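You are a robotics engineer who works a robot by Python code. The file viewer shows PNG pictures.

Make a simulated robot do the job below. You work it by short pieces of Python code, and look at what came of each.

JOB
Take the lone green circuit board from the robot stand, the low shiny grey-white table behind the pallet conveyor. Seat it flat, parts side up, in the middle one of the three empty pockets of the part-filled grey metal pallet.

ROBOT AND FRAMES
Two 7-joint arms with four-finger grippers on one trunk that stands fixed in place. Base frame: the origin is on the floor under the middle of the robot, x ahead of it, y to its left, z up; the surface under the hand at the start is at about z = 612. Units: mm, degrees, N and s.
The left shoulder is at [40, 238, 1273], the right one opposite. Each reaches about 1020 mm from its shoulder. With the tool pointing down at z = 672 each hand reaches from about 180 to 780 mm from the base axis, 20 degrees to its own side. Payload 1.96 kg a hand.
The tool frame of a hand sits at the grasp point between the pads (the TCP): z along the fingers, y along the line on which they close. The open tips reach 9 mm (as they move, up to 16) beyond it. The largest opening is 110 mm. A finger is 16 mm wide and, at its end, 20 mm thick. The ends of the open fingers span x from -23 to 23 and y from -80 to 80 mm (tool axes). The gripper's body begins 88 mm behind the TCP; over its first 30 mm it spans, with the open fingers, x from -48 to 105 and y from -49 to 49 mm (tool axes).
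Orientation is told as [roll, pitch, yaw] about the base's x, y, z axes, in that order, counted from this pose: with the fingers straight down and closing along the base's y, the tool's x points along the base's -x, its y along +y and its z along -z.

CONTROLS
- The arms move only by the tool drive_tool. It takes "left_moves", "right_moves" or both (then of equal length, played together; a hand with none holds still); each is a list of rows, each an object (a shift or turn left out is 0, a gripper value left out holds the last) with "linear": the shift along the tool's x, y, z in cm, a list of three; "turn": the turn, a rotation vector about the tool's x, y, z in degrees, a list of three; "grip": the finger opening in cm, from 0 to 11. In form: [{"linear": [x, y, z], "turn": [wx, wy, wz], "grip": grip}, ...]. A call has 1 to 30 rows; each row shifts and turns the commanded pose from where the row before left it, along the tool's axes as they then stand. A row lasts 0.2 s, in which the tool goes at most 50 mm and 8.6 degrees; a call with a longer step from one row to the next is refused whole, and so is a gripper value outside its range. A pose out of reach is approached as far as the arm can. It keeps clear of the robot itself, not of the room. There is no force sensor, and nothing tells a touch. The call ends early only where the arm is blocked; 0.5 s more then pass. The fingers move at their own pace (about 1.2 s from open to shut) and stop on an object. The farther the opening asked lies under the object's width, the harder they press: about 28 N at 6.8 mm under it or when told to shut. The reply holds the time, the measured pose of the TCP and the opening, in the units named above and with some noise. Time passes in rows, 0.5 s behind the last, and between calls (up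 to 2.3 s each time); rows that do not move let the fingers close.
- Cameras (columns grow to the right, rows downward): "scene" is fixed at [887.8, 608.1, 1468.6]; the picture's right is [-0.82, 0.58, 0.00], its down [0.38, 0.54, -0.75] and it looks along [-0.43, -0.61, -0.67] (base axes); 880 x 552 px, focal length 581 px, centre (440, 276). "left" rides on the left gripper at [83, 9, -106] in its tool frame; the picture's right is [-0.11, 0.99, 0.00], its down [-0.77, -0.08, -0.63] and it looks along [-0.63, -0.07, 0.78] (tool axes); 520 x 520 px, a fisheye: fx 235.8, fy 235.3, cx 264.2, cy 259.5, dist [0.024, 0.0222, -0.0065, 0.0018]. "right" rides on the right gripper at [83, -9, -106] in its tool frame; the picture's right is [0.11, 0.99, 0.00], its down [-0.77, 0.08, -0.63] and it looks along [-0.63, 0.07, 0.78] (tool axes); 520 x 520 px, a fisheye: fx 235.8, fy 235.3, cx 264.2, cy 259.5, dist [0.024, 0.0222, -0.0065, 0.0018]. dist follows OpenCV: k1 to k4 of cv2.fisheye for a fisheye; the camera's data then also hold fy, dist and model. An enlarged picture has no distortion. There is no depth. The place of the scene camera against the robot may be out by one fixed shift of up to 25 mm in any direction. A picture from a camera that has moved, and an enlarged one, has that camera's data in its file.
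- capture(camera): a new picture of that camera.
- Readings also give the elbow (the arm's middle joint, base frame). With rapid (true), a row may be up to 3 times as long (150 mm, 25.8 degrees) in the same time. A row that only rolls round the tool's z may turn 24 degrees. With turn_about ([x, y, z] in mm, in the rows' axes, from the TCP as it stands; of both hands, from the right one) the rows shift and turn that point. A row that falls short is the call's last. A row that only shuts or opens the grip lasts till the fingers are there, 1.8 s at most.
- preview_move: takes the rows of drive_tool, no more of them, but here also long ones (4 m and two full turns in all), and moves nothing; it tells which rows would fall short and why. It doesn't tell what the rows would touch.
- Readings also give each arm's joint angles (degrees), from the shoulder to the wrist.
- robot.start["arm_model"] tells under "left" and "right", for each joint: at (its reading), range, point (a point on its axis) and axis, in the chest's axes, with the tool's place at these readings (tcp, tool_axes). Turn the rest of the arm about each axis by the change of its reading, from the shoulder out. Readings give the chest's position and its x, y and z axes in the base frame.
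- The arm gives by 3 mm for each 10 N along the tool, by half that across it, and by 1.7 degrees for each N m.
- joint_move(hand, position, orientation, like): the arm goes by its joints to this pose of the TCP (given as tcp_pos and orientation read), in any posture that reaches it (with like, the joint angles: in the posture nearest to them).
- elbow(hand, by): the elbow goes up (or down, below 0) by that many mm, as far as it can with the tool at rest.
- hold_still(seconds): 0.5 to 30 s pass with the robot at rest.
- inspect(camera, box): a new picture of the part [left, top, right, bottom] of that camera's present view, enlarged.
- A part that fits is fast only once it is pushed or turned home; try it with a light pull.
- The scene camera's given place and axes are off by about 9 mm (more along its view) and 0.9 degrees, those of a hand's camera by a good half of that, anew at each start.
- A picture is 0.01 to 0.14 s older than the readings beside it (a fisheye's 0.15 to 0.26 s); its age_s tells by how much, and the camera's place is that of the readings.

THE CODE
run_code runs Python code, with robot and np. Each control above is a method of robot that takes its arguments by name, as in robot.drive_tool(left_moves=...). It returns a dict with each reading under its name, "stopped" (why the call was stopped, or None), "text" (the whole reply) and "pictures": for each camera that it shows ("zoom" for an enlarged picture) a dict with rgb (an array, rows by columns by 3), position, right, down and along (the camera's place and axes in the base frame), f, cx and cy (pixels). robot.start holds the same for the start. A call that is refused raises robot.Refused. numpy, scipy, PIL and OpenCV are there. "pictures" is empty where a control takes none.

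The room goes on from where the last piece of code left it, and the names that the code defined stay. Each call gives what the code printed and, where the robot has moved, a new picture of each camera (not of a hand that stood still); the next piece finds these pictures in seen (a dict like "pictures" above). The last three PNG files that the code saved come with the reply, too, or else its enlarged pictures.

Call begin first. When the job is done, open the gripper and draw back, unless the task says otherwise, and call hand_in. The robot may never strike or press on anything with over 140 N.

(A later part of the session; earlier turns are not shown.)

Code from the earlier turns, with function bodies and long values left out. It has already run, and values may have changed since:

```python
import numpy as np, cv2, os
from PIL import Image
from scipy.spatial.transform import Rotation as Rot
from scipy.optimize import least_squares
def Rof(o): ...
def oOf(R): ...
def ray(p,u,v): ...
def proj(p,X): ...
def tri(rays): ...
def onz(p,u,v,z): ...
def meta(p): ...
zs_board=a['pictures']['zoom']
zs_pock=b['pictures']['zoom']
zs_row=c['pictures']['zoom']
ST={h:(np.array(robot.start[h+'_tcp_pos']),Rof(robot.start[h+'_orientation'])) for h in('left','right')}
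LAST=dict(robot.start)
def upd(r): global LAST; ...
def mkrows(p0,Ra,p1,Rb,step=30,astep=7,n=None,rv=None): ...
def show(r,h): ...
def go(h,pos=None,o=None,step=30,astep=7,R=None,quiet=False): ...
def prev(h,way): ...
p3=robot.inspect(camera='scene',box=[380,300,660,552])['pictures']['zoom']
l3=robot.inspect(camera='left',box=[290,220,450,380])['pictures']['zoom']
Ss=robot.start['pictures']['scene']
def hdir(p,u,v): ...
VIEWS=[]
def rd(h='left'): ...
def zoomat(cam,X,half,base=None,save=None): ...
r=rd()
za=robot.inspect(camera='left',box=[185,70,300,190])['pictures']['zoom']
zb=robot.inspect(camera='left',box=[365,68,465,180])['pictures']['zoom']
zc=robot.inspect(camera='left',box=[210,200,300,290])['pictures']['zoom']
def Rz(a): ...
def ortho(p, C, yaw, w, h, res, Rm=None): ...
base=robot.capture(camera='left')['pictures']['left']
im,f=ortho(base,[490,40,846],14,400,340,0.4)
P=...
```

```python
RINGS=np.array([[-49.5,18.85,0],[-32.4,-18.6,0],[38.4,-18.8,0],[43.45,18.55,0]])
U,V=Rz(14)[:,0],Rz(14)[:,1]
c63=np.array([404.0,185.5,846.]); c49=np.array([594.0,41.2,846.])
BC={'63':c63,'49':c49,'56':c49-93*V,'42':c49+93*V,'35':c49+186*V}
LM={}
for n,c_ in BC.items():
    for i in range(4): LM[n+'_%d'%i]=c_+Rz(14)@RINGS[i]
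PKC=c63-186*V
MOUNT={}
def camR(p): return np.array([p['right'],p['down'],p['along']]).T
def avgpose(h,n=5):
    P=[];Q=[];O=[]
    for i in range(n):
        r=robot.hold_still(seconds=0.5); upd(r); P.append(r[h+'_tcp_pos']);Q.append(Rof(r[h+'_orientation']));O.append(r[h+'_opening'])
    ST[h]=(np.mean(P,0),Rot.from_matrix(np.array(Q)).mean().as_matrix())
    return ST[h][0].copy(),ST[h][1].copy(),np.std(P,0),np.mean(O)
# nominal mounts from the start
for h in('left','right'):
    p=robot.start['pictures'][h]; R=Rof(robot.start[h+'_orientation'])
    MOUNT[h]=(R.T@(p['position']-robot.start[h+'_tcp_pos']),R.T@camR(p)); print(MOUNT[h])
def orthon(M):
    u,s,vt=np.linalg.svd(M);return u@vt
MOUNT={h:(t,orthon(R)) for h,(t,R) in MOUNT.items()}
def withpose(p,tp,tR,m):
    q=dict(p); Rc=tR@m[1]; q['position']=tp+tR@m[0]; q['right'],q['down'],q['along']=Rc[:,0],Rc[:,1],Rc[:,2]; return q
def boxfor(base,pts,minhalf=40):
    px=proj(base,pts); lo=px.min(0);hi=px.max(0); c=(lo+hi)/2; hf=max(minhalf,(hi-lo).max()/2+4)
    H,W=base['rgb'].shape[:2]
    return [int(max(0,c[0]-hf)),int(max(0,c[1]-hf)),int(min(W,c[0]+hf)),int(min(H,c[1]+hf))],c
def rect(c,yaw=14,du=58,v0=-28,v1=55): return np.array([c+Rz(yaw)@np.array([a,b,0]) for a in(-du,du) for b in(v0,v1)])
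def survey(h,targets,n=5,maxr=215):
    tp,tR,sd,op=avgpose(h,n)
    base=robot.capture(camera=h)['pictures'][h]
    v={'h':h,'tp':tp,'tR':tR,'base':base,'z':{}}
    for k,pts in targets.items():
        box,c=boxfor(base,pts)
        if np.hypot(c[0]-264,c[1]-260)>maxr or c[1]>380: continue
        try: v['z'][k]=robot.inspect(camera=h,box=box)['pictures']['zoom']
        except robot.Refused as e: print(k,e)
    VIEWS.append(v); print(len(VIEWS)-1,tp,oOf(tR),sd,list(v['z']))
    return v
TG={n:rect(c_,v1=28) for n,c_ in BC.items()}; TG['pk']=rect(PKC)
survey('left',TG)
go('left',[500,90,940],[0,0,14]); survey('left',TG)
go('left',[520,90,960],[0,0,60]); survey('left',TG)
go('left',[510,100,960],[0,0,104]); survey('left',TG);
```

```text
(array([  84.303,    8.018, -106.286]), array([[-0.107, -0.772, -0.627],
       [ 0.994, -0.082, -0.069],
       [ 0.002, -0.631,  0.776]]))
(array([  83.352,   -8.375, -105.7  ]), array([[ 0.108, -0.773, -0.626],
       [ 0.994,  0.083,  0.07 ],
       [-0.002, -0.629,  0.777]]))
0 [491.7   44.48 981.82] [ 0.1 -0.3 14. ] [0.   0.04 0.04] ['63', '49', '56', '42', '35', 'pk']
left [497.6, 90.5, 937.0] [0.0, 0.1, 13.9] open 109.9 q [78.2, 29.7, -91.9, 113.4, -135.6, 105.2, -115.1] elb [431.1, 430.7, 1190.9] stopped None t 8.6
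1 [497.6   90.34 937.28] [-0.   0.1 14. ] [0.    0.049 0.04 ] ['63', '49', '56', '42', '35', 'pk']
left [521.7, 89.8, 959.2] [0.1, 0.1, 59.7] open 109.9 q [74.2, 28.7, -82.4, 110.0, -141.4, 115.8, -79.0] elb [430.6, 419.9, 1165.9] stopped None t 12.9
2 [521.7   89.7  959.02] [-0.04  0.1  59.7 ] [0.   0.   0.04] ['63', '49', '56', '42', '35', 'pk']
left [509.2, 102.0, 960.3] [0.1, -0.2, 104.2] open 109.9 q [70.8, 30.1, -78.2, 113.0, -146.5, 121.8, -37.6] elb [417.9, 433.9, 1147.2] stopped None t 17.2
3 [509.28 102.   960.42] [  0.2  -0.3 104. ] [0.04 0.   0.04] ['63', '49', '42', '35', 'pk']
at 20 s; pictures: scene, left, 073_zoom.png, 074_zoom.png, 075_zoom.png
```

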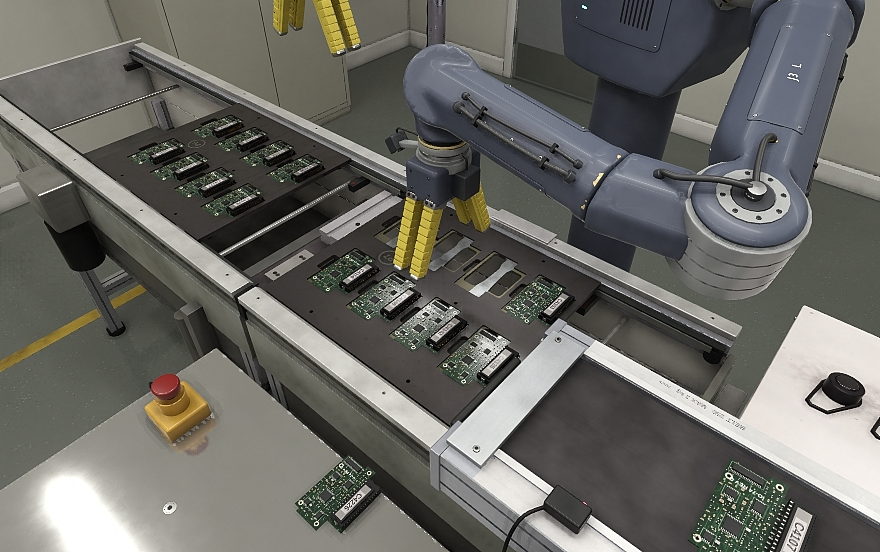

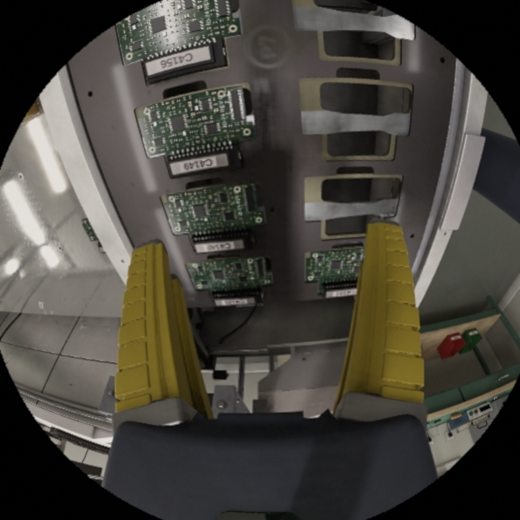

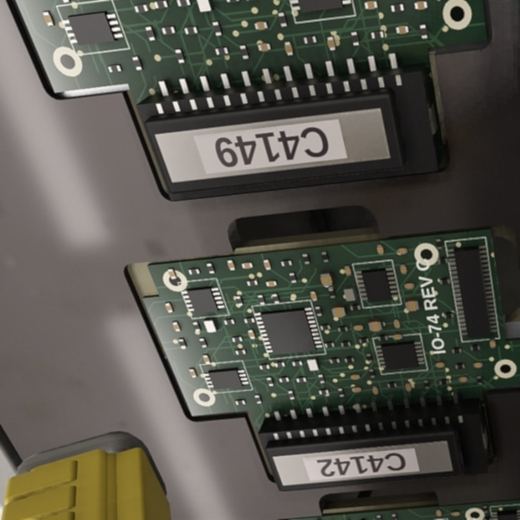

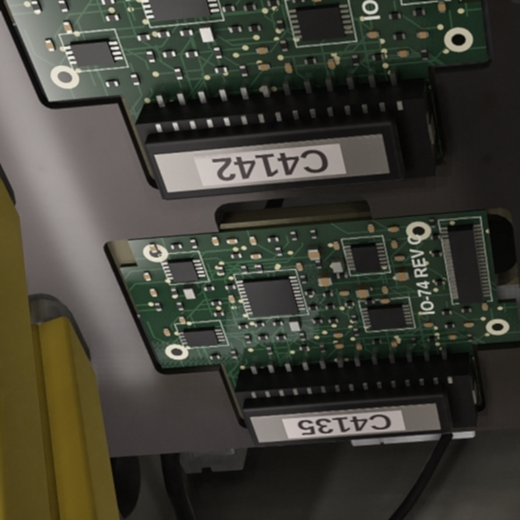

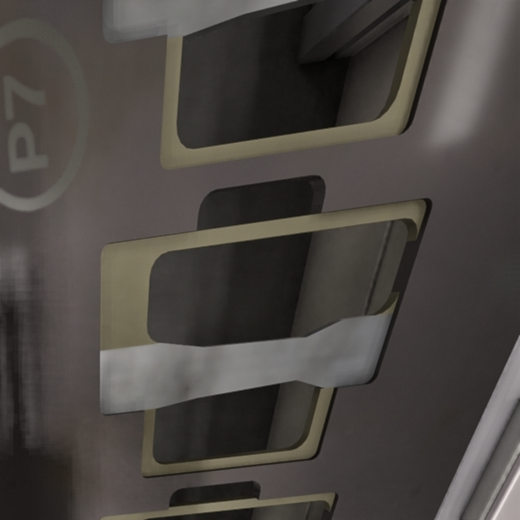

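```python
r=robot.elbow(hand='left',by=130); upd(r); show(r,'left')
go('left',[500,80,960],[0,0,150]); survey('left',TG,2)
print(LAST['left_elbow'])
if LAST['left_elbow'][2]<1260:
    r=robot.elbow(hand='left',by=1290-LAST['left_elbow'][2]); upd(r); show(r,'left')
go('left',[480,70,970],[0,0,194]); survey('left',TG,2);
```

```text
left [509.0, 101.9, 960.8] [0.1, -0.3, 104.0] open 109.9 q [91.8, 29.4, -106.0, 113.0, -121.2, 90.4, -18.7] elb [441.5, 428.0, 1279.2] stopped None t 21.1
left [498.8, 78.8, 958.3] [0.2, 0.3, 150.2] open 109.9 q [85.9, 28.0, -98.4, 113.6, -127.5, 98.1, 26.6] elb [445.0, 417.8, 1238.3] stopped None t 23.0
4 [498.9   79.1  958.25] [  0.    0.2 150. ] [0.   0.   0.05] ['63', '49', '42', '35', 'pk']
[445.0, 417.8, 1238.3]
left [499.0, 78.8, 958.4] [-0.1, 0.5, 150.0] open 109.9 q [94.1, 26.1, -109.1, 113.7, -119.0, 86.1, 32.5] elb [449.8, 404.3, 1293.3] stopped None t 24.8
left [480.3, 71.5, 969.9] [0.1, 0.1, -165.6] open 109.9 q [89.9, 26.8, -102.0, 116.5, -124.1, 94.9, 76.0] elb [448.2, 409.4, 1267.0] stopped None t 26.6
5 [480.3   71.35 969.95] [  -0.1    0.1 -165.9] [0.   0.05 0.05] ['63', '49', '42', '35', 'pk']
at 28 s; pictures: scene, left, 094_zoom.png, 095_zoom.png, 096_zoom.png
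```

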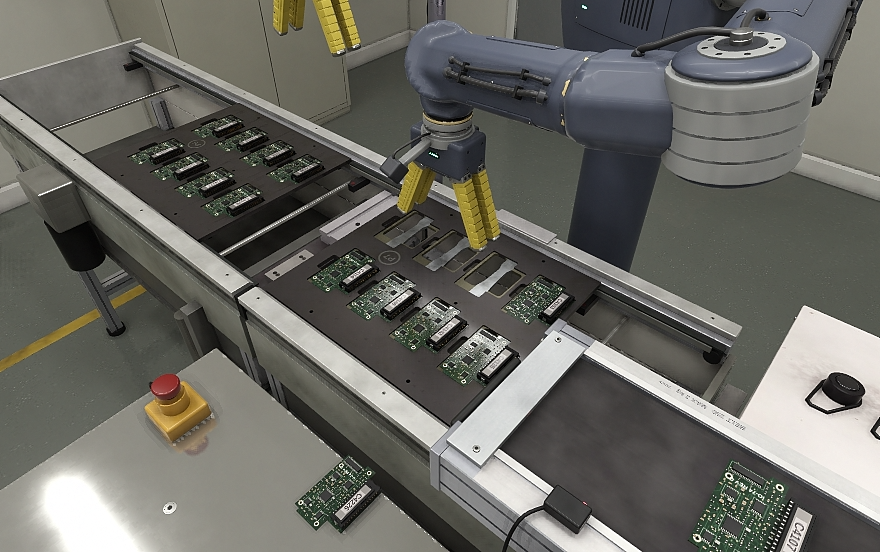

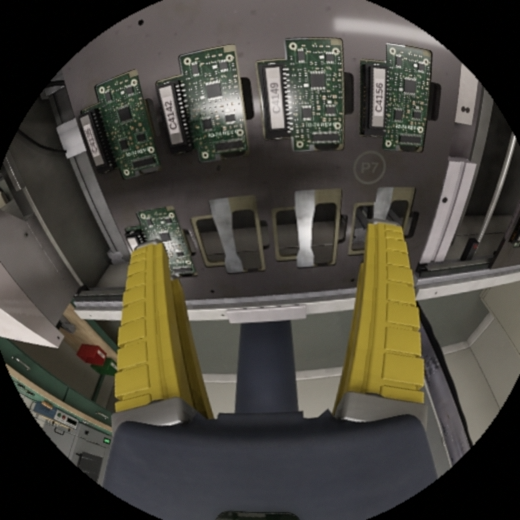

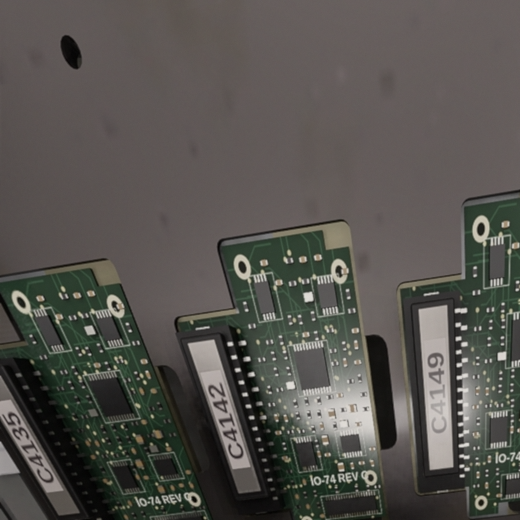

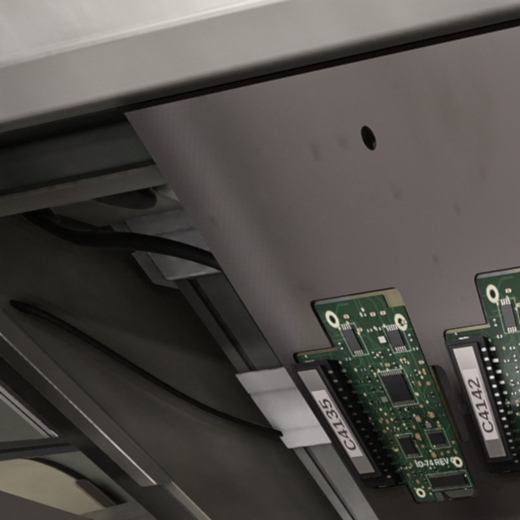

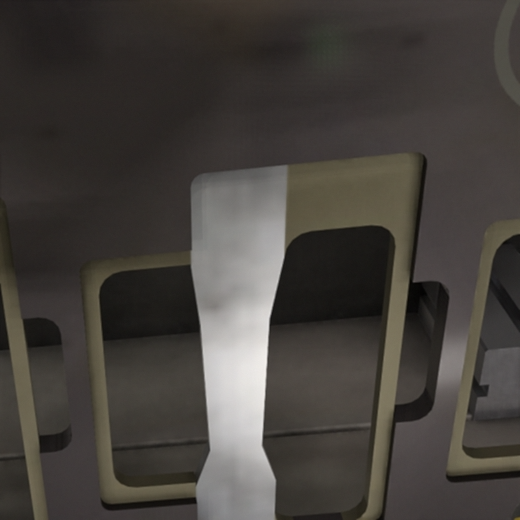

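```python
go('left',[440,45,915],[0,0,194]); survey('left',TG,2)
go('left',[400,150,930],[0,0,194]); survey('left',TG,2)
go('left',[520,80,930],[0,-20,194]); survey('left',TG,2)
go('left',[570,100,950],[0,0,194]); survey('left',TG,2)
def ringtpl(res,ro=3.9,ri=1.75,R=5.0):
    n=int(R/res); y,x=np.mgrid[-n:n+1,-n:n+1]*res; r=np.hypot(x,y)
    t=np.clip((ro-r)/0.3+.5,0,1)*np.clip((r-ri)/0.3+.5,0,1)
    return t.astype(np.float32),(r<=R-0.2).astype(np.float32)
def findring(p,X,search=7,res=0.1,Rm=None):
    px=proj(p,X)[0]; H,W=p['rgb'].shape[:2]
    if not(12<px[0]<W-12 and 12<px[1]<H-12): return None
    w=2*(search+5)+res
    im,f=ortho(p,X,14,w,w,res,Rm)
    g=im[:,:,0].astype(np.float32)
    t,m=ringtpl(res)
    s=cv2.matchTemplate(g,t,cv2.TM_CCOEFF_NORMED,mask=m); s[~np.isfinite(s)]=0; s[s>1.01]=0
    _,mx,_,(c,r)=cv2.minMaxLoc(s)
    if c in(0,s.shape[1]-1) or r in(0,s.shape[0]-1): return None
    dc=0.5*(s[r,c-1]-s[r,c+1])/(s[r,c-1]-2*s[r,c]+s[r,c+1]); dr=0.5*(s[r-1,c]-s[r+1,c])/(s[r-1,c]-2*s[r,c]+s[r+1,c])
    n=t.shape[0]//2; Y=f(c+dc+n,r+dr+n); uv=proj(p,Y)[0]
    if not(10<uv[0]<W-10 and 10<uv[1]<H-10): return None
    return uv,mx,Y
def collect(mount,search=8,views=None):
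    obs=[]
    for vi,v in enumerate(VIEWS):
        if views is not None and vi not in views: continue
        best={}
        for k,z in v['z'].items():
            q=withpose(z,v['tp'],v['tR'],mount[v['h']])
            for n,X in LM.items():
                o=findring(q,X,search)
                if o and o[1]>0.72 and (n not in best or z['f']>best[n][1]['f']): best[n]=(o,z)
        for n,(o,z) in best.items(): obs.append((vi,n,o[0],z,o[1],o[2]))
    return obs
obs=collect(MOUNT)
for vi in range(len(VIEWS)):
    d=np.array([o[5]-LM[o[1]] for o in obs if o[0]==vi]); print(vi,len(d),d.mean(0) if len(d) else '',d.std(0) if len(d) else '')
```

```text
left [440.9, 43.9, 917.0] [0.2, -0.2, -166.0] open 109.9 q [84.4, 22.8, -104.7, 119.1, -130.5, 92.7, 84.8] elb [457.9, 381.3, 1223.4] stopped None t 28.7
6 [441.1   43.45 917.2 ] [   0.3   -0.2 -166. ] [0.   0.05 0.  ] ['63', 'pk']
left [400.7, 152.7, 930.9] [0.0, -0.1, -165.9] open 109.9 q [87.2, 38.1, -108.2, 132.4, -132.6, 91.9, 83.2] elb [408.6, 487.8, 1244.9] stopped None t 30.9
7 [400.35 152.   931.2 ] [  -0.2   -0.2 -165.7] [0.05 0.1  0.  ] ['63', 'pk']
left [519.6, 77.8, 933.0] [-0.1, -20.0, -166.1] open 109.9 q [85.2, 25.3, -102.1, 94.4, -103.8, 94.9, 51.2] elb [451.3, 396.8, 1228.6] stopped None t 33.3
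8 [519.35  77.7  932.9 ] [  -0.1  -19.9 -166.1] [0.05 0.   0.  ] ['63', '49', '42', 'pk']
left [568.8, 100.0, 946.9] [0.3, -0.1, -166.1] open 109.9 q [89.9, 27.3, -104.9, 101.2, -119.2, 89.4, 61.8] elb [445.8, 411.9, 1263.3] stopped None t 35.3
9 [569.15 100.25 947.1 ] [   0.2    -0.05 -166.15] [0.05 0.05 0.  ] ['63', '49', '56', '42', '35', 'pk']
0 0  
1 1 [-1.782 -3.06   0.   ] [0. 0. 0.]
2 7 [-2.033  2.936  0.   ] [0.347 0.35  0.   ]
3 0  
4 0  
5 0  
6 0  
7 0  
8 0  
9 0
at 36 s; pictures: scene, left, 125_zoom.png, 126_zoom.png, 127_zoom.png
```

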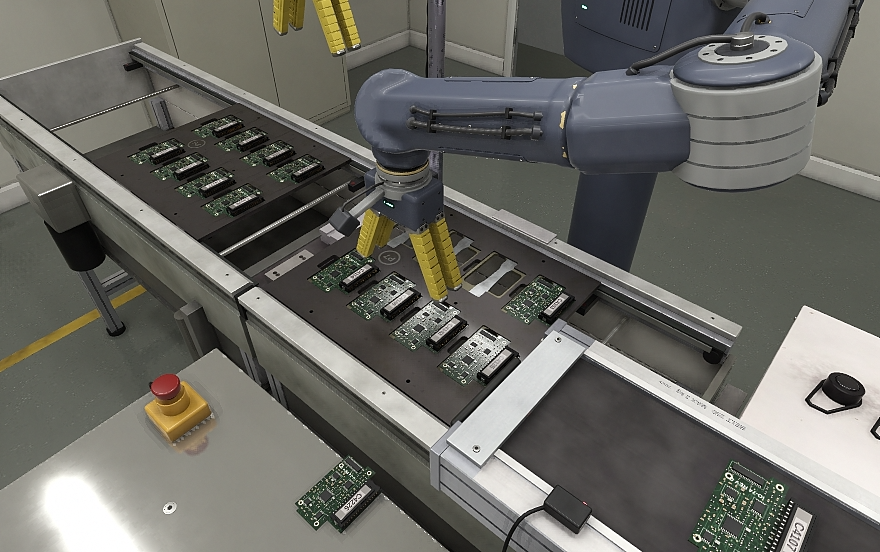

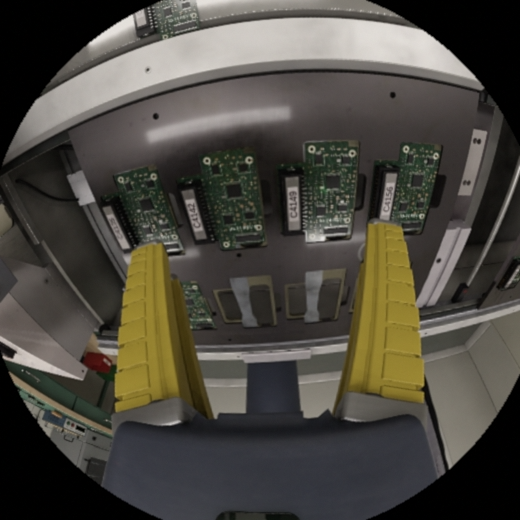

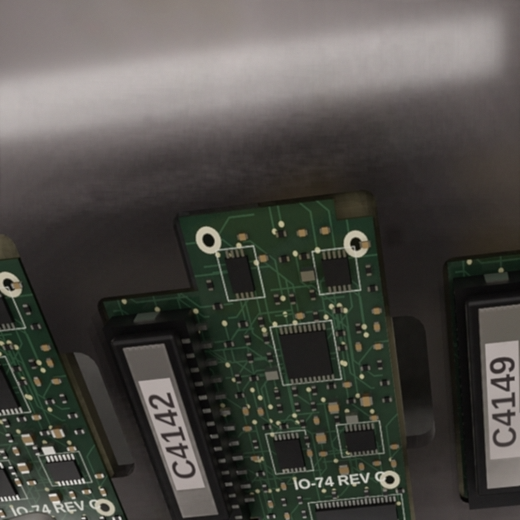

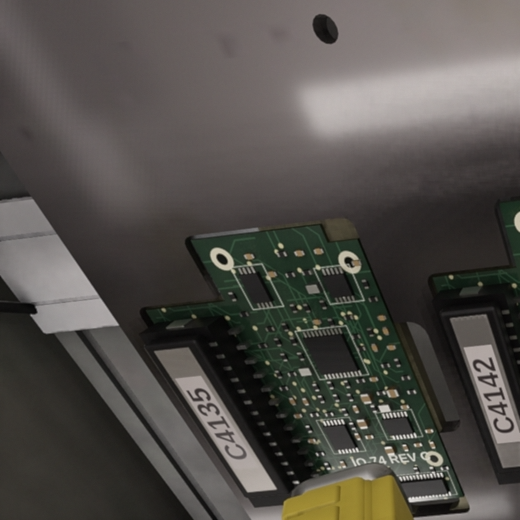

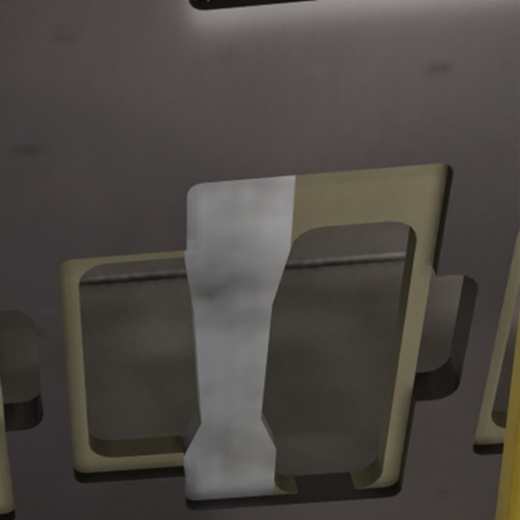

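```python
tiles=[]
for vi,v in enumerate(VIEWS):
    k='49' if '49' in v['z'] else '63'
    q=withpose(v['z'][k],v['tp'],v['tR'],MOUNT['left'])
    im,f=ortho(q,BC[k],14,80,130,0.25)
    im=im.copy()
    for i in range(4):
        cv2.drawMarker(im,(int(160+RINGS[i,1]/.25),int(260+RINGS[i,0]/.25)),(255,0,0),cv2.MARKER_CROSS,14,1)
    cv2.putText(im,str(vi),(5,20),0,0.7,(255,255,0),2)
    tiles.append(im)
Image.fromarray(np.vstack([np.hstack(tiles[:5]),np.hstack(tiles[5:10])])).save('t.png')
```

```text
at 36 s; pictures: t.png
```

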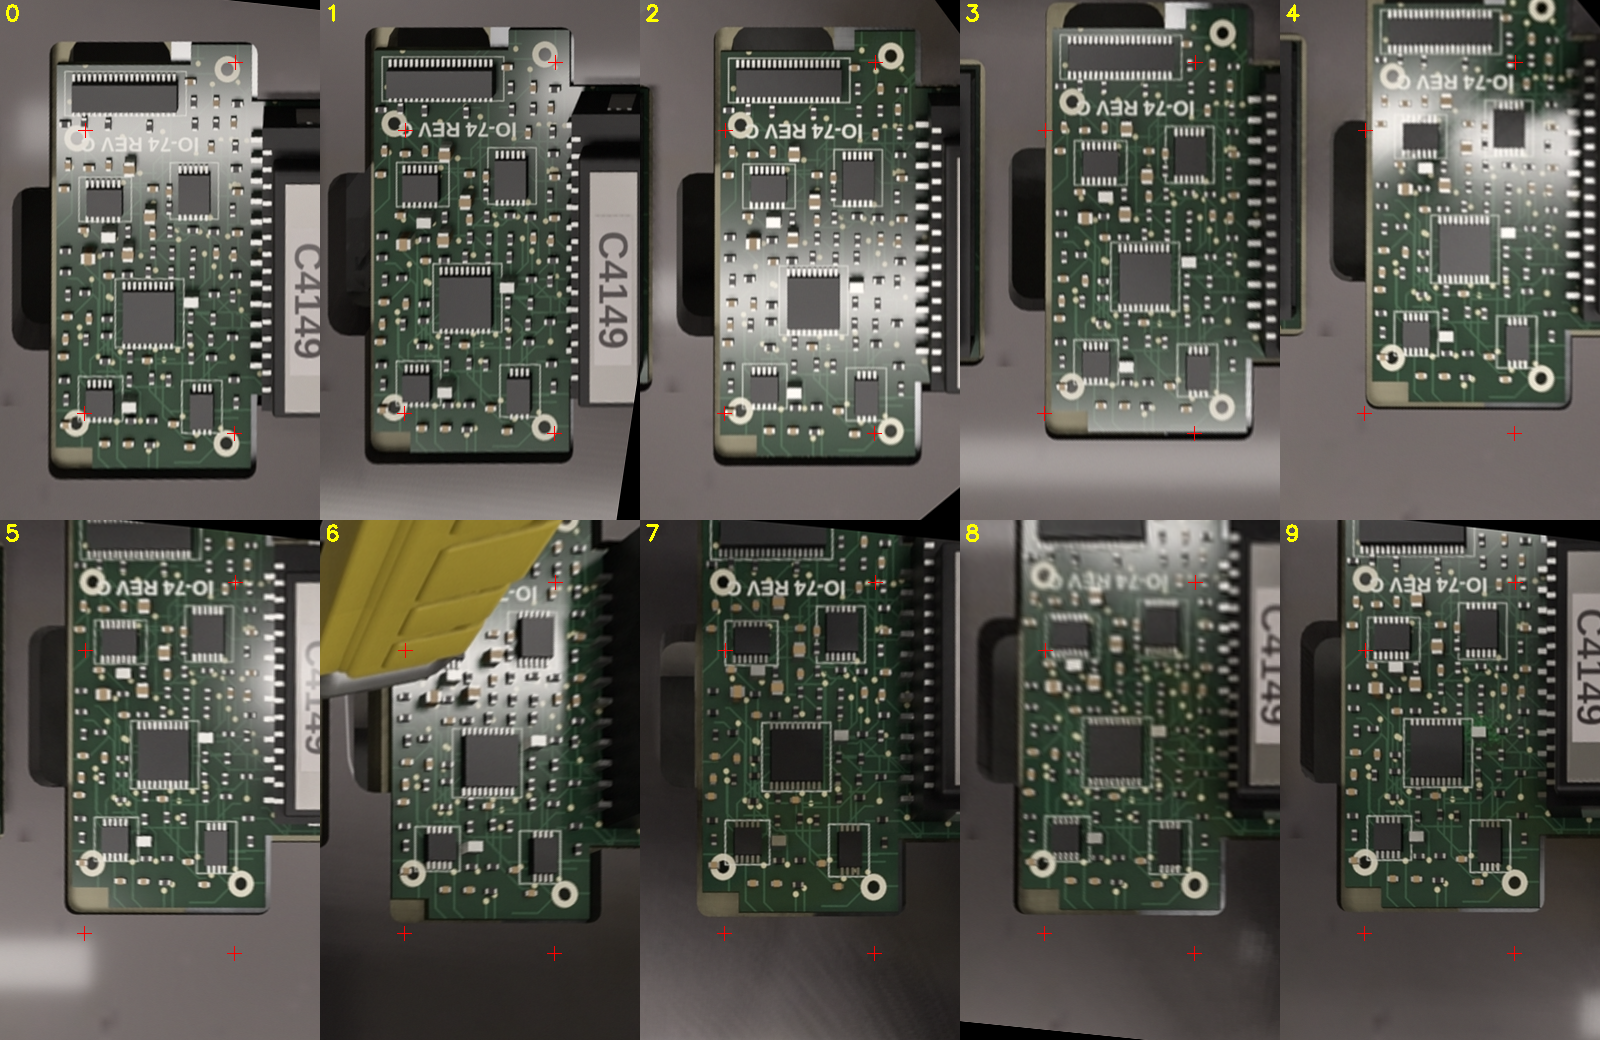

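```python
man={0:[(227,69),(76,138),(76,423),(226,443)],1:[(544,54),(394,124),(393,408),(544,427)],2:[(891,56),(740,125),(740,411),(891,431)],3:[(1222,33),(1072,101),(1071,386),(1222,407)],4:[(1541,8),(1392,76),(1392,358),(1541,378)],
5:[None,(92,581),(92,863),(241,883)],6:[None,None,(412,873),(564,894)],7:[None,(723,582),(723,867),(873,887)],8:[None,(1043,575),(1042,863),(1194,885)],9:[None,(1365,579),(1364,862),(1514,882)]}
obs=[]
for vi,pts in man.items():
    v=VIEWS[vi];k='49' if '49' in v['z'] else '63'
    q=withpose(v['z'][k],v['tp'],v['tR'],MOUNT['left'])
    for i,pt in enumerate(pts):
        if pt is None: continue
        c_,r_=pt[0]-320*(vi%5),pt[1]-520*(vi//5)
        Y=BC[k]+(r_-259.5)*.25*U+(c_-159.5)*.25*V
        obs.append((vi,k+'_%d'%i,proj(q,Y)[0],v['z'][k],1,Y))
def mnt(x,h='left'): return (MOUNT[h][0]+x[:3],MOUNT[h][1]@Rot.from_rotvec(np.radians(x[3:6])).as_matrix())
def BA(obs,sp=0.3,sr=0.1,h='left'):
    names=sorted({o[1] for o in obs}); vs=sorted({o[0] for o in obs})
    x0=np.r_[np.zeros(6),np.concatenate([LM[n] for n in names]),np.zeros(6*len(vs))]
    nl=len(names)
    def unpack(x):
        m=mnt(x,h); L=dict(zip(names,x[6:6+3*nl].reshape(-1,3))); D=dict(zip(vs,x[6+3*nl:].reshape(-1,6)))
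        return m,L,D
    def res(x):
        m,L,D=unpack(x); out=[]
        cp={}
        for vi in vs:
            v=VIEWS[vi];d=D[vi]; tR=Rot.from_rotvec(np.radians(d[3:])).as_matrix()@v['tR']
            cp[vi]=(v['tp']+d[:3]+tR@m[0],tR@m[1])
        for o in obs:
            c=cp[o[0]][1].T@(L[o[1]]-cp[o[0]][0]); z=o[3]
            out+=[(c[0]/c[2]*z['f']+z['cx']-o[2][0])/0.6,(c[1]/c[2]*z['f']+z['cy']-o[2][1])/0.6]
        out+=list(x[:3]/6)+list(x[3:6]/0.8)
        for vi in vs: out+=list(D[vi][:3]/sp)+list(D[vi][3:]/sr)
        zm=np.mean([L[n][2] for n in names]); out+=[(L[n][2]-zm)/1.0 for n in names]
        return np.array(out)
    s=least_squares(res,x0,loss='soft_l1')
    m,L,D=unpack(s.x); r=s.fun[:2*len(obs)]*0.6
    cov=np.linalg.inv(s.jac.T@s.jac)
    print('mount d',s.x[:6],'sd',np.sqrt(np.diag(cov))[:6],'rms px',np.sqrt(np.mean(r**2)),'n',len(obs))
    return m,L,D,r
m,L,D,r=BA(obs)
for n in L: print(n,L[n],L[n]-LM[n])
for k in D: print(k,D[k])
```

```text
mount d [ 6.588 -0.673  0.738  0.305  0.596 -0.078] sd [0.797 0.866 1.632 0.154 0.276 0.28 ] rms px 0.24700632671028225 n 34
49_0 [533.167  45.106 847.401] [-8.243 -2.409  1.401]
49_1 [558.804  13.433 847.344] [-8.258 -1.881  1.344]
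49_2 [626.585  30.778 847.336] [-9.222 -1.47   1.336]
49_3 [622.221  67.924 847.283] [-9.451 -1.786  1.283]
63_1 [370.463 155.426 847.346] [-6.599 -4.188  1.346]
63_2 [438.304 172.908 847.261] [-7.504 -3.641  1.261]
63_3 [434.067 209.916 847.452] [-7.604 -4.094  1.452]
0 [-0.716 -0.673 -0.147 -0.121  0.069 -0.018]
1 [ 1.41   0.179  0.483  0.011 -0.163 -0.004]
2 [-0.058 -0.007 -0.157  0.012  0.037 -0.033]
3 [-0.102  0.459 -0.096  0.08   0.053  0.042]
4 [ 0.14  -0.243  0.136 -0.054 -0.058 -0.044]
5 [ 0.33  -0.299  0.037 -0.058 -0.077 -0.042]
6 [-0.346 -0.097  0.042  0.001  0.033  0.117]
7 [ 0.346  0.097 -0.044  0.01  -0.036 -0.022]
8 [ 0.006 -0.014 -0.002  0.001 -0.001  0.031]
9 [-0.316  1.18  -0.05   0.069  0.074  0.016]
at 36 s; pictures: none, as the robot has not moved
```

```python
def ringtpl(res,ro=3.25,ri=1.55,R=4.2):
    n=int(R/res); y,x=np.mgrid[-n:n+1,-n:n+1]*res; r=np.hypot(x,y)
    t=np.clip((ro-r)/0.4+.5,0,1)*np.clip((r-ri)/0.4+.5,0,1)
    return t.astype(np.float32),(r<=R-0.2).astype(np.float32)
r49=np.array([L['49_%d'%i] for i in range(4)]); c49=r49.mean(0); RINGS=(r49-c49)@Rz(14); RINGS[:,2]=0
c63=L['63_2']-Rz(14)@RINGS[2]; pitch=(c63-c49)@V/2; print(RINGS,pitch,(c63-c49)@U)
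BC={'63':c63,'49':c49,'56':c49-pitch*V,'42':c49+pitch*V,'35':c49+2*pitch*V}
for n,c_ in BC.items():
    for i in range(4): LM[n+'_%d'%i]=c_+Rz(14)@RINGS[i]
CAL={'left':m,'right':MOUNT['right']}
obs=collect(CAL,search=4)
for vi in range(len(VIEWS)):
    d=np.array([o[5]-LM[o[1]] for o in obs if o[0]==vi]); print(vi,len(d),d.mean(0) if len(d) else '',d.std(0) if len(d) else '')
m,L,D,r=BA(obs,sp=0.6,sr=0.15)
print(np.abs(r).max())
for n in L: print(n,L[n],(L[n]-c49)@Rz(14),sum(o[1]==n for o in obs))
for k in D: print(k,D[k])
```

```text
[[-49.08   18.21    0.   ]
 [-31.866 -18.724   0.   ]
 [ 38.098 -18.292   0.   ]
 [ 42.849  18.807   0.   ]] 91.72868722202102 -148.30439254249768
0 14 [0.764 1.122 0.   ] [0.467 0.285 0.   ]
1 17 [-2.688 -0.202  0.   ] [0.438 0.314 0.   ]
2 18 [-0.368 -0.102  0.   ] [0.749 0.259 0.   ]
3 16 [-0.326 -0.686  0.   ] [0.679 0.199 0.   ]
4 17 [-0.555 -0.313  0.   ] [0.436 0.602 0.   ]
5 16 [-0.755  0.134  0.   ] [0.559 0.549 0.   ]
6 3 [0.586 0.445 0.   ] [0.211 0.435 0.   ]
7 4 [-0.211 -0.201  0.   ] [0.566 0.16  0.   ]
8 18 [-0.521  0.048  0.   ] [0.687 0.308 0.   ]
9 14 [ 0.215 -1.422  0.   ] [0.563 0.391 0.   ]
mount d [6.646 0.443 1.693 0.115 0.227 0.145] sd [0.558 0.512 2.196 0.074 0.185 0.203] rms px 0.09948291522652485 n 137
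0.3234695327907673
35_0 [488.663 222.778 847.759] [-49.279 201.371   0.418] 7
35_1 [513.984 191.053 847.705] [-32.385 164.462   0.364] 7
35_2 [581.679 207.827 847.764] [ 37.357 164.362   0.423] 7
35_3 [577.616 244.817 847.766] [ 42.363 201.236   0.425] 6
42_0 [510.65  133.88  847.841] [-49.451 109.795   0.5  ] 6
42_1 [536.022 102.233 847.656] [-32.489  72.949   0.315] 7
42_2 [603.695 119.026 847.666] [37.236 72.872  0.325] 8
42_3 [599.643 156.01  847.71 ] [ 42.252 109.738   0.369] 8
49_0 [532.731  45.163 847.682] [-49.489  18.371   0.341] 8
49_1 [558.057  13.437 847.699] [-32.59  -18.539   0.358] 8
49_2 [625.699  30.236 847.681] [ 37.106 -18.603   0.34 ] 8
49_3 [621.655  67.197 847.683] [42.124 18.237  0.342] 8
56_0 [554.739 -43.652 847.644] [-49.621 -73.13    0.303] 4
56_1 [580.042 -75.329 847.655] [ -32.733 -109.988    0.314] 5
56_2 [647.743 -58.614 847.633] [  37.001 -110.147    0.292] 3
56_3 [643.686 -21.538 847.715] [ 42.034 -73.191   0.374] 7
63_0 [345.455 187.141 847.8  ] [-196.854  201.437    0.459] 4
63_1 [370.806 155.465 847.728] [-179.92   164.57     0.387] 8
63_2 [438.498 172.271 847.759] [-110.173  164.5      0.418] 10
63_3 [434.446 209.239 847.808] [-105.161  201.351    0.467] 8
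0 [-1.244 -0.328 -0.368 -0.093  0.092  0.009]
1 [ 1.659  0.179  0.163  0.065 -0.147 -0.016]
2 [ 0.022 -0.015 -0.276  0.003  0.123 -0.05 ]
3 [-0.268  0.294 -0.609  0.092 -0.119  0.021]
4 [ 0.248 -0.342  0.978 -0.066 -0.046  0.015]
5 [ 0.706 -0.203  0.922 -0.018  0.003 -0.022]
6 [-1.12  -0.162  0.042 -0.013  0.055  0.106]
7 [ 0.539  0.017 -0.154  0.001 -0.023 -0.076]
8 [-0.056  0.087  0.032 -0.016 -0.083  0.043]
9 [-0.353  0.564 -0.107  0.019  0.093 -0.006]
at 36 s; pictures: none, as the robot has not moved
```

```python
CAL['left']=m; LM=dict(L); DV=D
# grid fit
idx={'56':(1,0),'49':(1,1),'42':(1,2),'35':(1,3),'63':(0,3)}
def gres(x):
    R=Rz(x[3]); rg=x[6:14].reshape(4,2); out=[]
    for n,X in LM.items():
        b,i=n.split('_'); i=int(i); a,c_=idx[b]
        out+=list(x[:3]+R@np.array([a*x[4]+rg[i,0],(c_-1)*x[5]+rg[i,1],0])-X)
    return np.r_[out,rg.mean(0)*100]
s=least_squares(gres,np.r_[440,3,847.7,14,147,91.5,RINGS[:,:2].ravel()]); print(s.x,np.abs(s.fun).max())
TC=s.x[:3].copy(); PY=s.x[3]; ROW,PITCH=s.x[4:6]; RINGS=np.c_[s.x[6:14].reshape(4,2),np.zeros(4)]
U,V=Rz(PY)[:,0],Rz(PY)[:,1]
BC={b:TC+a*ROW*U+(c_-1)*PITCH*V for b,(a,c_) in idx.items()}
def vcam(vi,k):
    v=VIEWS[vi];d=DV[vi]; return withpose(v['z'][k],v['tp']+d[:3],Rot.from_rotvec(np.radians(d[3:])).as_matrix()@v['tR'],CAL['left'])
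def grid(im,C0,res,step=10,col=(255,0,0)):
    im=im.copy();H,W=im.shape[:2]
    for a in np.arange(-200,201,step):
        c=int(round((a-C0[1])/res+(W-1)/2)); r_=int(round((a-C0[0])/res+(H-1)/2))
        if 0<=c<W: cv2.line(im,(c,0),(c,10),col,1); cv2.putText(im,str(a),(c-10,24),0,0.4,(255,255,0),1)
        if 0<=r_<H: cv2.line(im,(0,r_),(10,r_),col,1); cv2.putText(im,str(a),(12,r_+4),0,0.4,(255,255,0),1)
    return im
tl=[]
for vi,k,C in((0,'pk',TC),(5,'49',BC['49'])):
    im,f=ortho(vcam(vi,k),C+12*V,PY,100,125,0.125); tl.append(grid(im,(0,12),0.125))
Image.fromarray(np.hstack(tl)).save('t.png')
tl=[]
for vi,k,C in((6,'pk',TC),(3,'49',BC['49'])):
    im,f=ortho(vcam(vi,k),C+12*V,PY,100,125,0.125); tl.append(grid(im,(0,12),0.125))
Image.fromarray(np.hstack(tl)).save('t2.png')
```

```text
[441.355   3.481 847.718  13.935 147.523  91.48  -48.826  18.431 -31.869 -18.428  37.86  -18.443  42.835  18.44 ] 0.12323973655077225
at 36 s; pictures: t.png, t2.png
```

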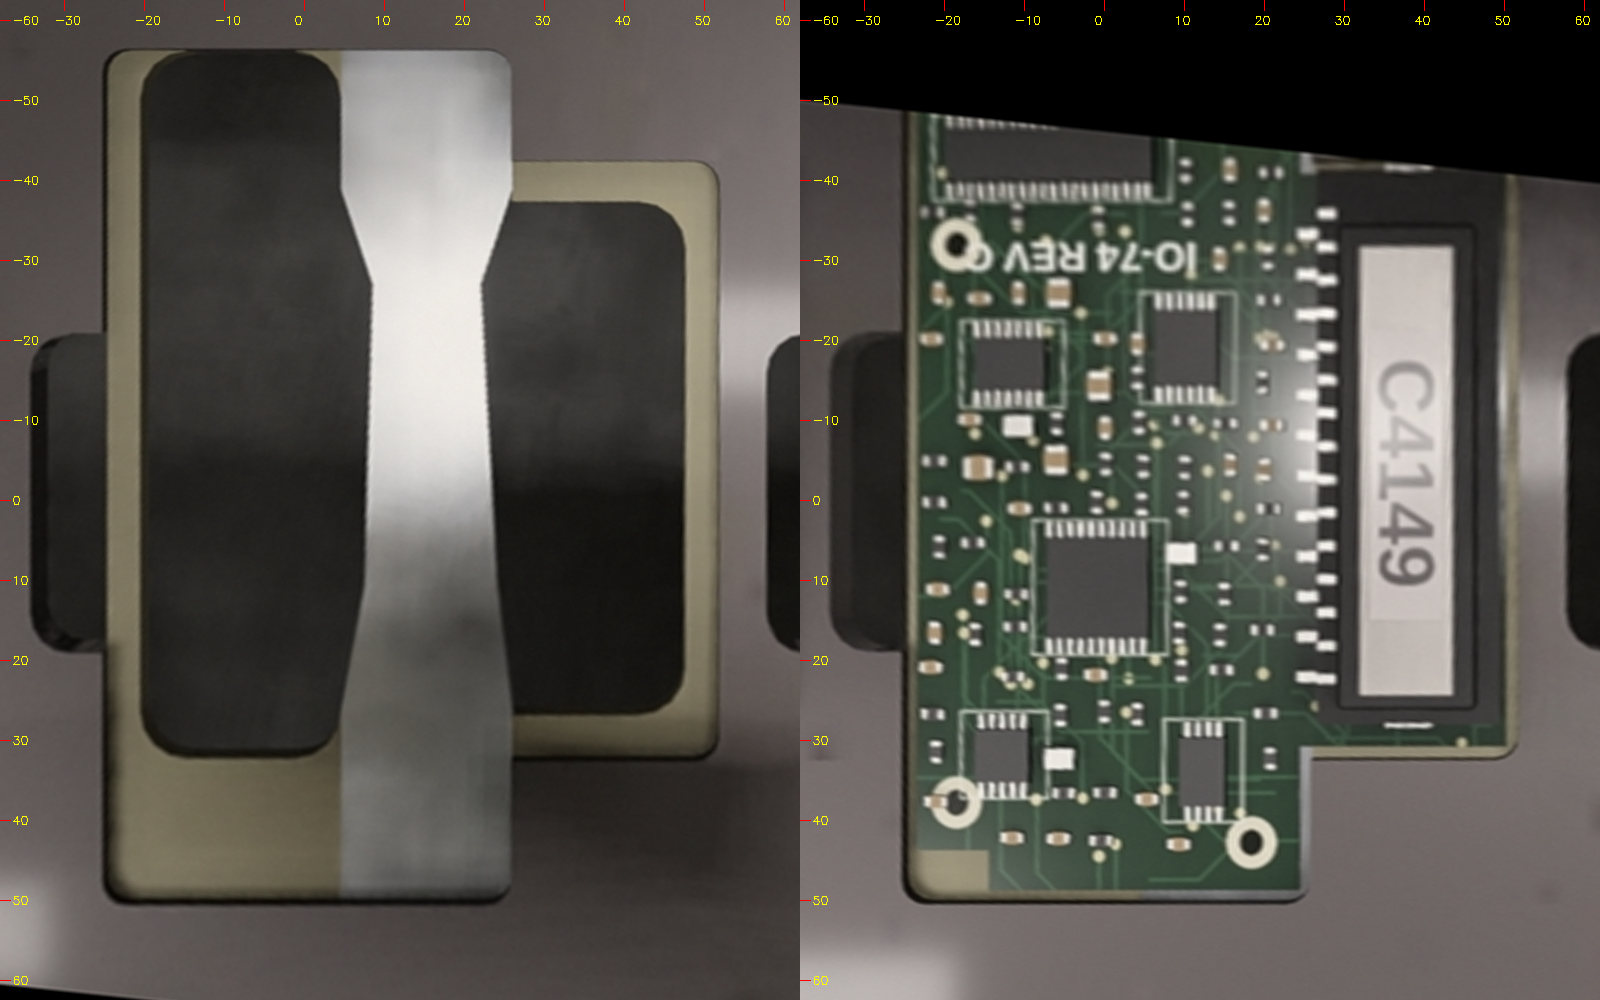

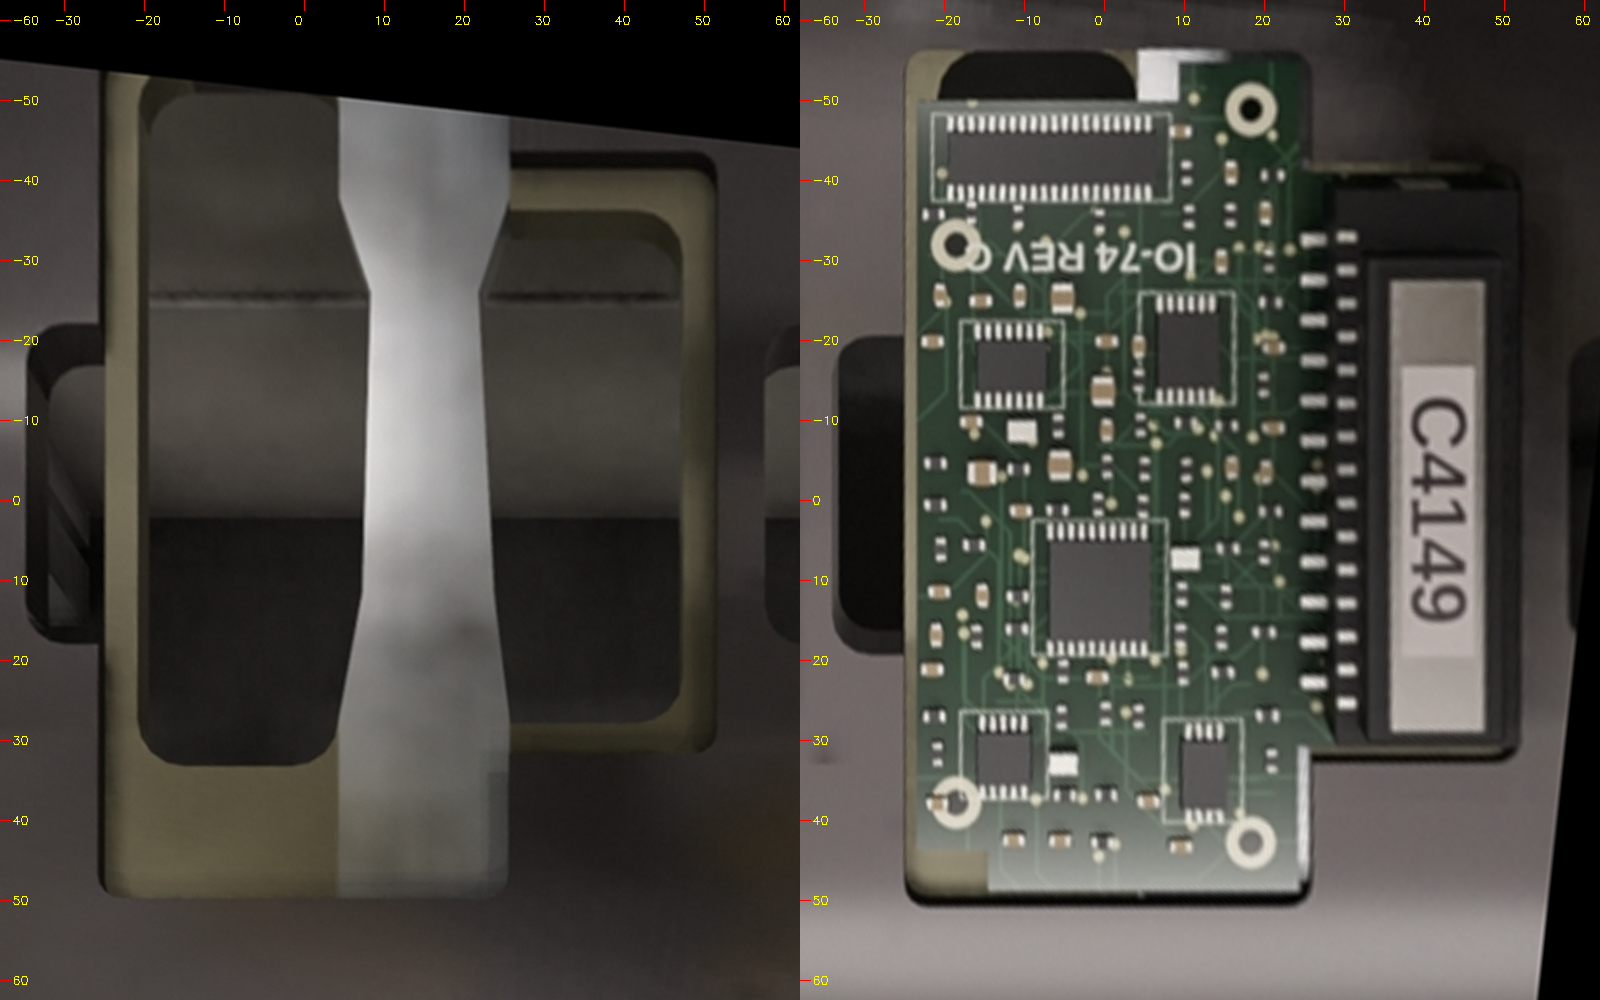

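```python
def oray(vi,k,C,c_,r_):
    Y=C+12*V+(r_-499.5)*.125*U+(c_-800-399.5)*.125*V
    o=vcam(vi,k)['position']; d=Y-o; return o,d/np.linalg.norm(d)
for nm,a_,b_ in(('label',(1359,246),(1390,281)),('label',(1454,695),(1484,731)),('top',(1340,226),(1369,260)),('top',(1476,709),(1506,742)),('base',(1316,171),(1336,190)),('base',(1316,724),(1336,745))):
    X,e=tri([oray(5,'49',BC['49'],*a_),oray(3,'49',BC['49'],*b_)]); print(nm,(X-BC['49'])@Rz(PY),np.round(e,2))
def big(z,s=2): return np.array(Image.fromarray(z['rgb']).resize((z['rgb'].shape[1]*s,z['rgb'].shape[0]*s),Image.LANCZOS))
def gam(im,g=0.55): return (255*(im/255.)**g).astype(np.uint8)
Image.fromarray(gam(np.hstack([big(VIEWS[3]['z']['42']),big(VIEWS[7]['z']['63'])]))).save('t.png')
Image.fromarray(gam(big(zs_board)[300:1000,700:1400])).save('t2.png')
```

```text
label [-29.841  32.832  13.732] [0.08 0.08]
label [22.967 43.959 13.371] [0.11 0.11]
top [-32.237  30.523  13.18 ] [0.12 0.12]
top [24.61  46.63  12.764] [0. 0.]
base [-39.692  27.406   8.36 ] [0.09 0.09]
base [26.899 27.399  8.538] [0.06 0.06]
at 36 s; pictures: t2.png
```

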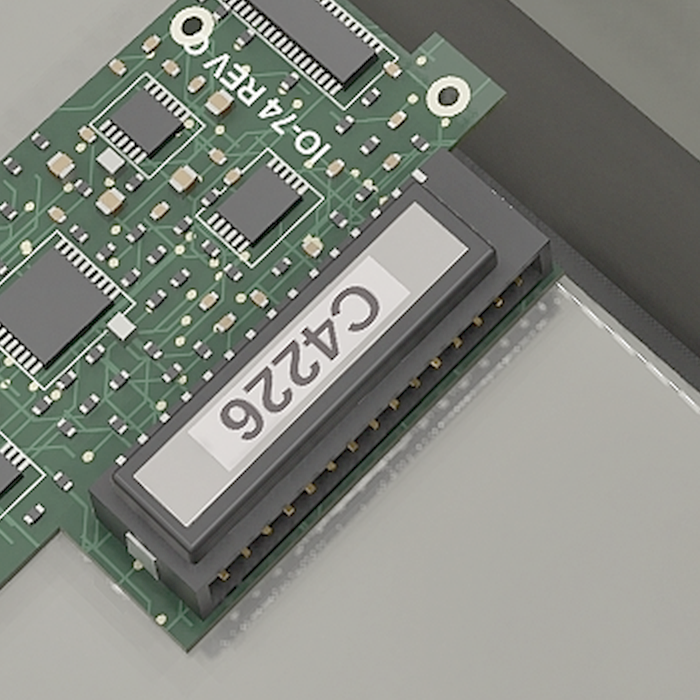

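```python
def setpose(z,pos,Rc):
    q=dict(z);q['position']=pos;q['right'],q['down'],q['along']=Rc[:,0],Rc[:,1],Rc[:,2];return q
def pnp(ob,pos,Rc,prior=None):
    # ob: list of (X,uv,z)
    def res(x):
        R=Rc@Rot.from_rotvec(np.radians(x[3:])).as_matrix(); out=[]
        for X,uv,z in ob:
            c=R.T@(X-pos-x[:3]); out+=[c[0]/c[2]*z['f']+z['cx']-uv[0],c[1]/c[2]*z['f']+z['cy']-uv[1]]
        out=np.array(out)/0.3
        if prior: out=np.r_[out,x[:3]/prior[0],x[3:]/prior[1]]
        return out
    s=least_squares(res,np.zeros(6),loss='soft_l1')
    return pos+s.x[:3],Rc@Rot.from_rotvec(np.radians(s.x[3:])).as_matrix(),s.x,0.3*np.sqrt(np.mean(s.fun[:2*len(ob)]**2))
ob=[(LM[n],uv,zs_row) for n,uv in {'56_0':(294,100),'56_1':(222,83),'56_2':(115,155),'56_3':(156,194),'35_0':(719,363),'35_1':(643,339),'35_2':(538,440),'35_3':(598,492)}.items()]
SP,SR,x,e=pnp(ob,zs_row['position'],orthon(camR(zs_row))); print(x,e)
ob=[]
for z in(zs_row,zs_pock):
    for n,X in LM.items():
        o=findring(setpose(z,SP,SR),X,2)
        if o and o[1]>0.7: ob.append((X,o[0],z))
SP,SR,x,e=pnp(ob,SP,SR); print(len(ob),x,e,SP)
def sc(z): return setpose(z,SP,SR)
# board on the stand from the scene camera
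def fitboard(ob,C,Rb,prior=None):
    # ob: (local point, uv, camera)
    def res(x):
        R=Rot.from_rotvec(np.radians(x[3:])).as_matrix()@Rb
        out=np.concatenate([proj(q,C+x[:3]+R@P)[0]-uv for P,uv,q in ob])/0.3
        if prior is not None: out=np.r_[out,x/np.array(prior)]
        return out
    s=least_squares(res,np.zeros(6),loss='soft_l1')
    return C+s.x[:3],Rot.from_rotvec(np.radians(s.x[3:])).as_matrix()@Rb,0.3*np.sqrt(np.mean(s.fun[:2*len(ob)]**2))
def eul(R): return Rot.from_matrix(R).as_euler('xyz',degrees=True)
ob=[(RINGS[i],np.array(uv,float),sc(zs_board)) for i,uv in enumerate([(574,198),(446,162),(260,333),(332,431)])]
Cb,Rb,e=fitboard(ob,np.array([780,230,760.]),Rz(10)); print(Cb,eul(Rb),e)
Cb,Rb,e=fitboard(ob,np.array([780,230,760.]),Rz(10),[1e3,1e3,1e3,.01,.01,1e3]); print(Cb,eul(Rb),e)
go('left',[520,70,930],[0,0,194])
r=robot.drive_tool(left_moves=[{'grip':2.2}]);upd(r);show(r,'left')
tp,tR,_,op=avgpose('left',2);print(tp,op)
zt=sc(robot.inspect(camera='scene',box=boxfor(sc(Ss),[tp+[0,0,15]],55)[0])['pictures']['zoom'])
zl=robot.inspect(camera='left',box=[204,190,324,310])['pictures']['zoom']
```

```text
[-18.682  13.14    6.186  -0.729  -0.604   0.611] 3.412496413672643
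26 [12.882  1.1   -3.778  0.622  0.637 -0.561] 0.10201646944060966 [ 881.999  622.34  1471.008]
[778.244 229.312 750.387] [-0.572  0.172 13.894] 0.10875024190900845
[778.338 229.673 751.025] [-0.     0.    13.929] 0.2537373380713086
left [518.7, 70.9, 927.8] [0.1, 0.0, -166.2] open 109.9 q [87.5, 25.2, -105.1, 108.3, -123.8, 89.6, 71.8] elb [456.2, 397.5, 1247.3] stopped None t 37.2
left [518.7, 70.9, 927.5] [0.1, 0.1, -166.0] open 23.8 q [87.5, 25.1, -105.1, 108.3, -124.0, 89.8, 72.1] elb [453.5, 395.8, 1247.1] stopped None t 38.6
[518.7  70.9 927.5] 23.8
at 40 s; pictures: scene, left, 133_zoom.png, 134_zoom.png
```

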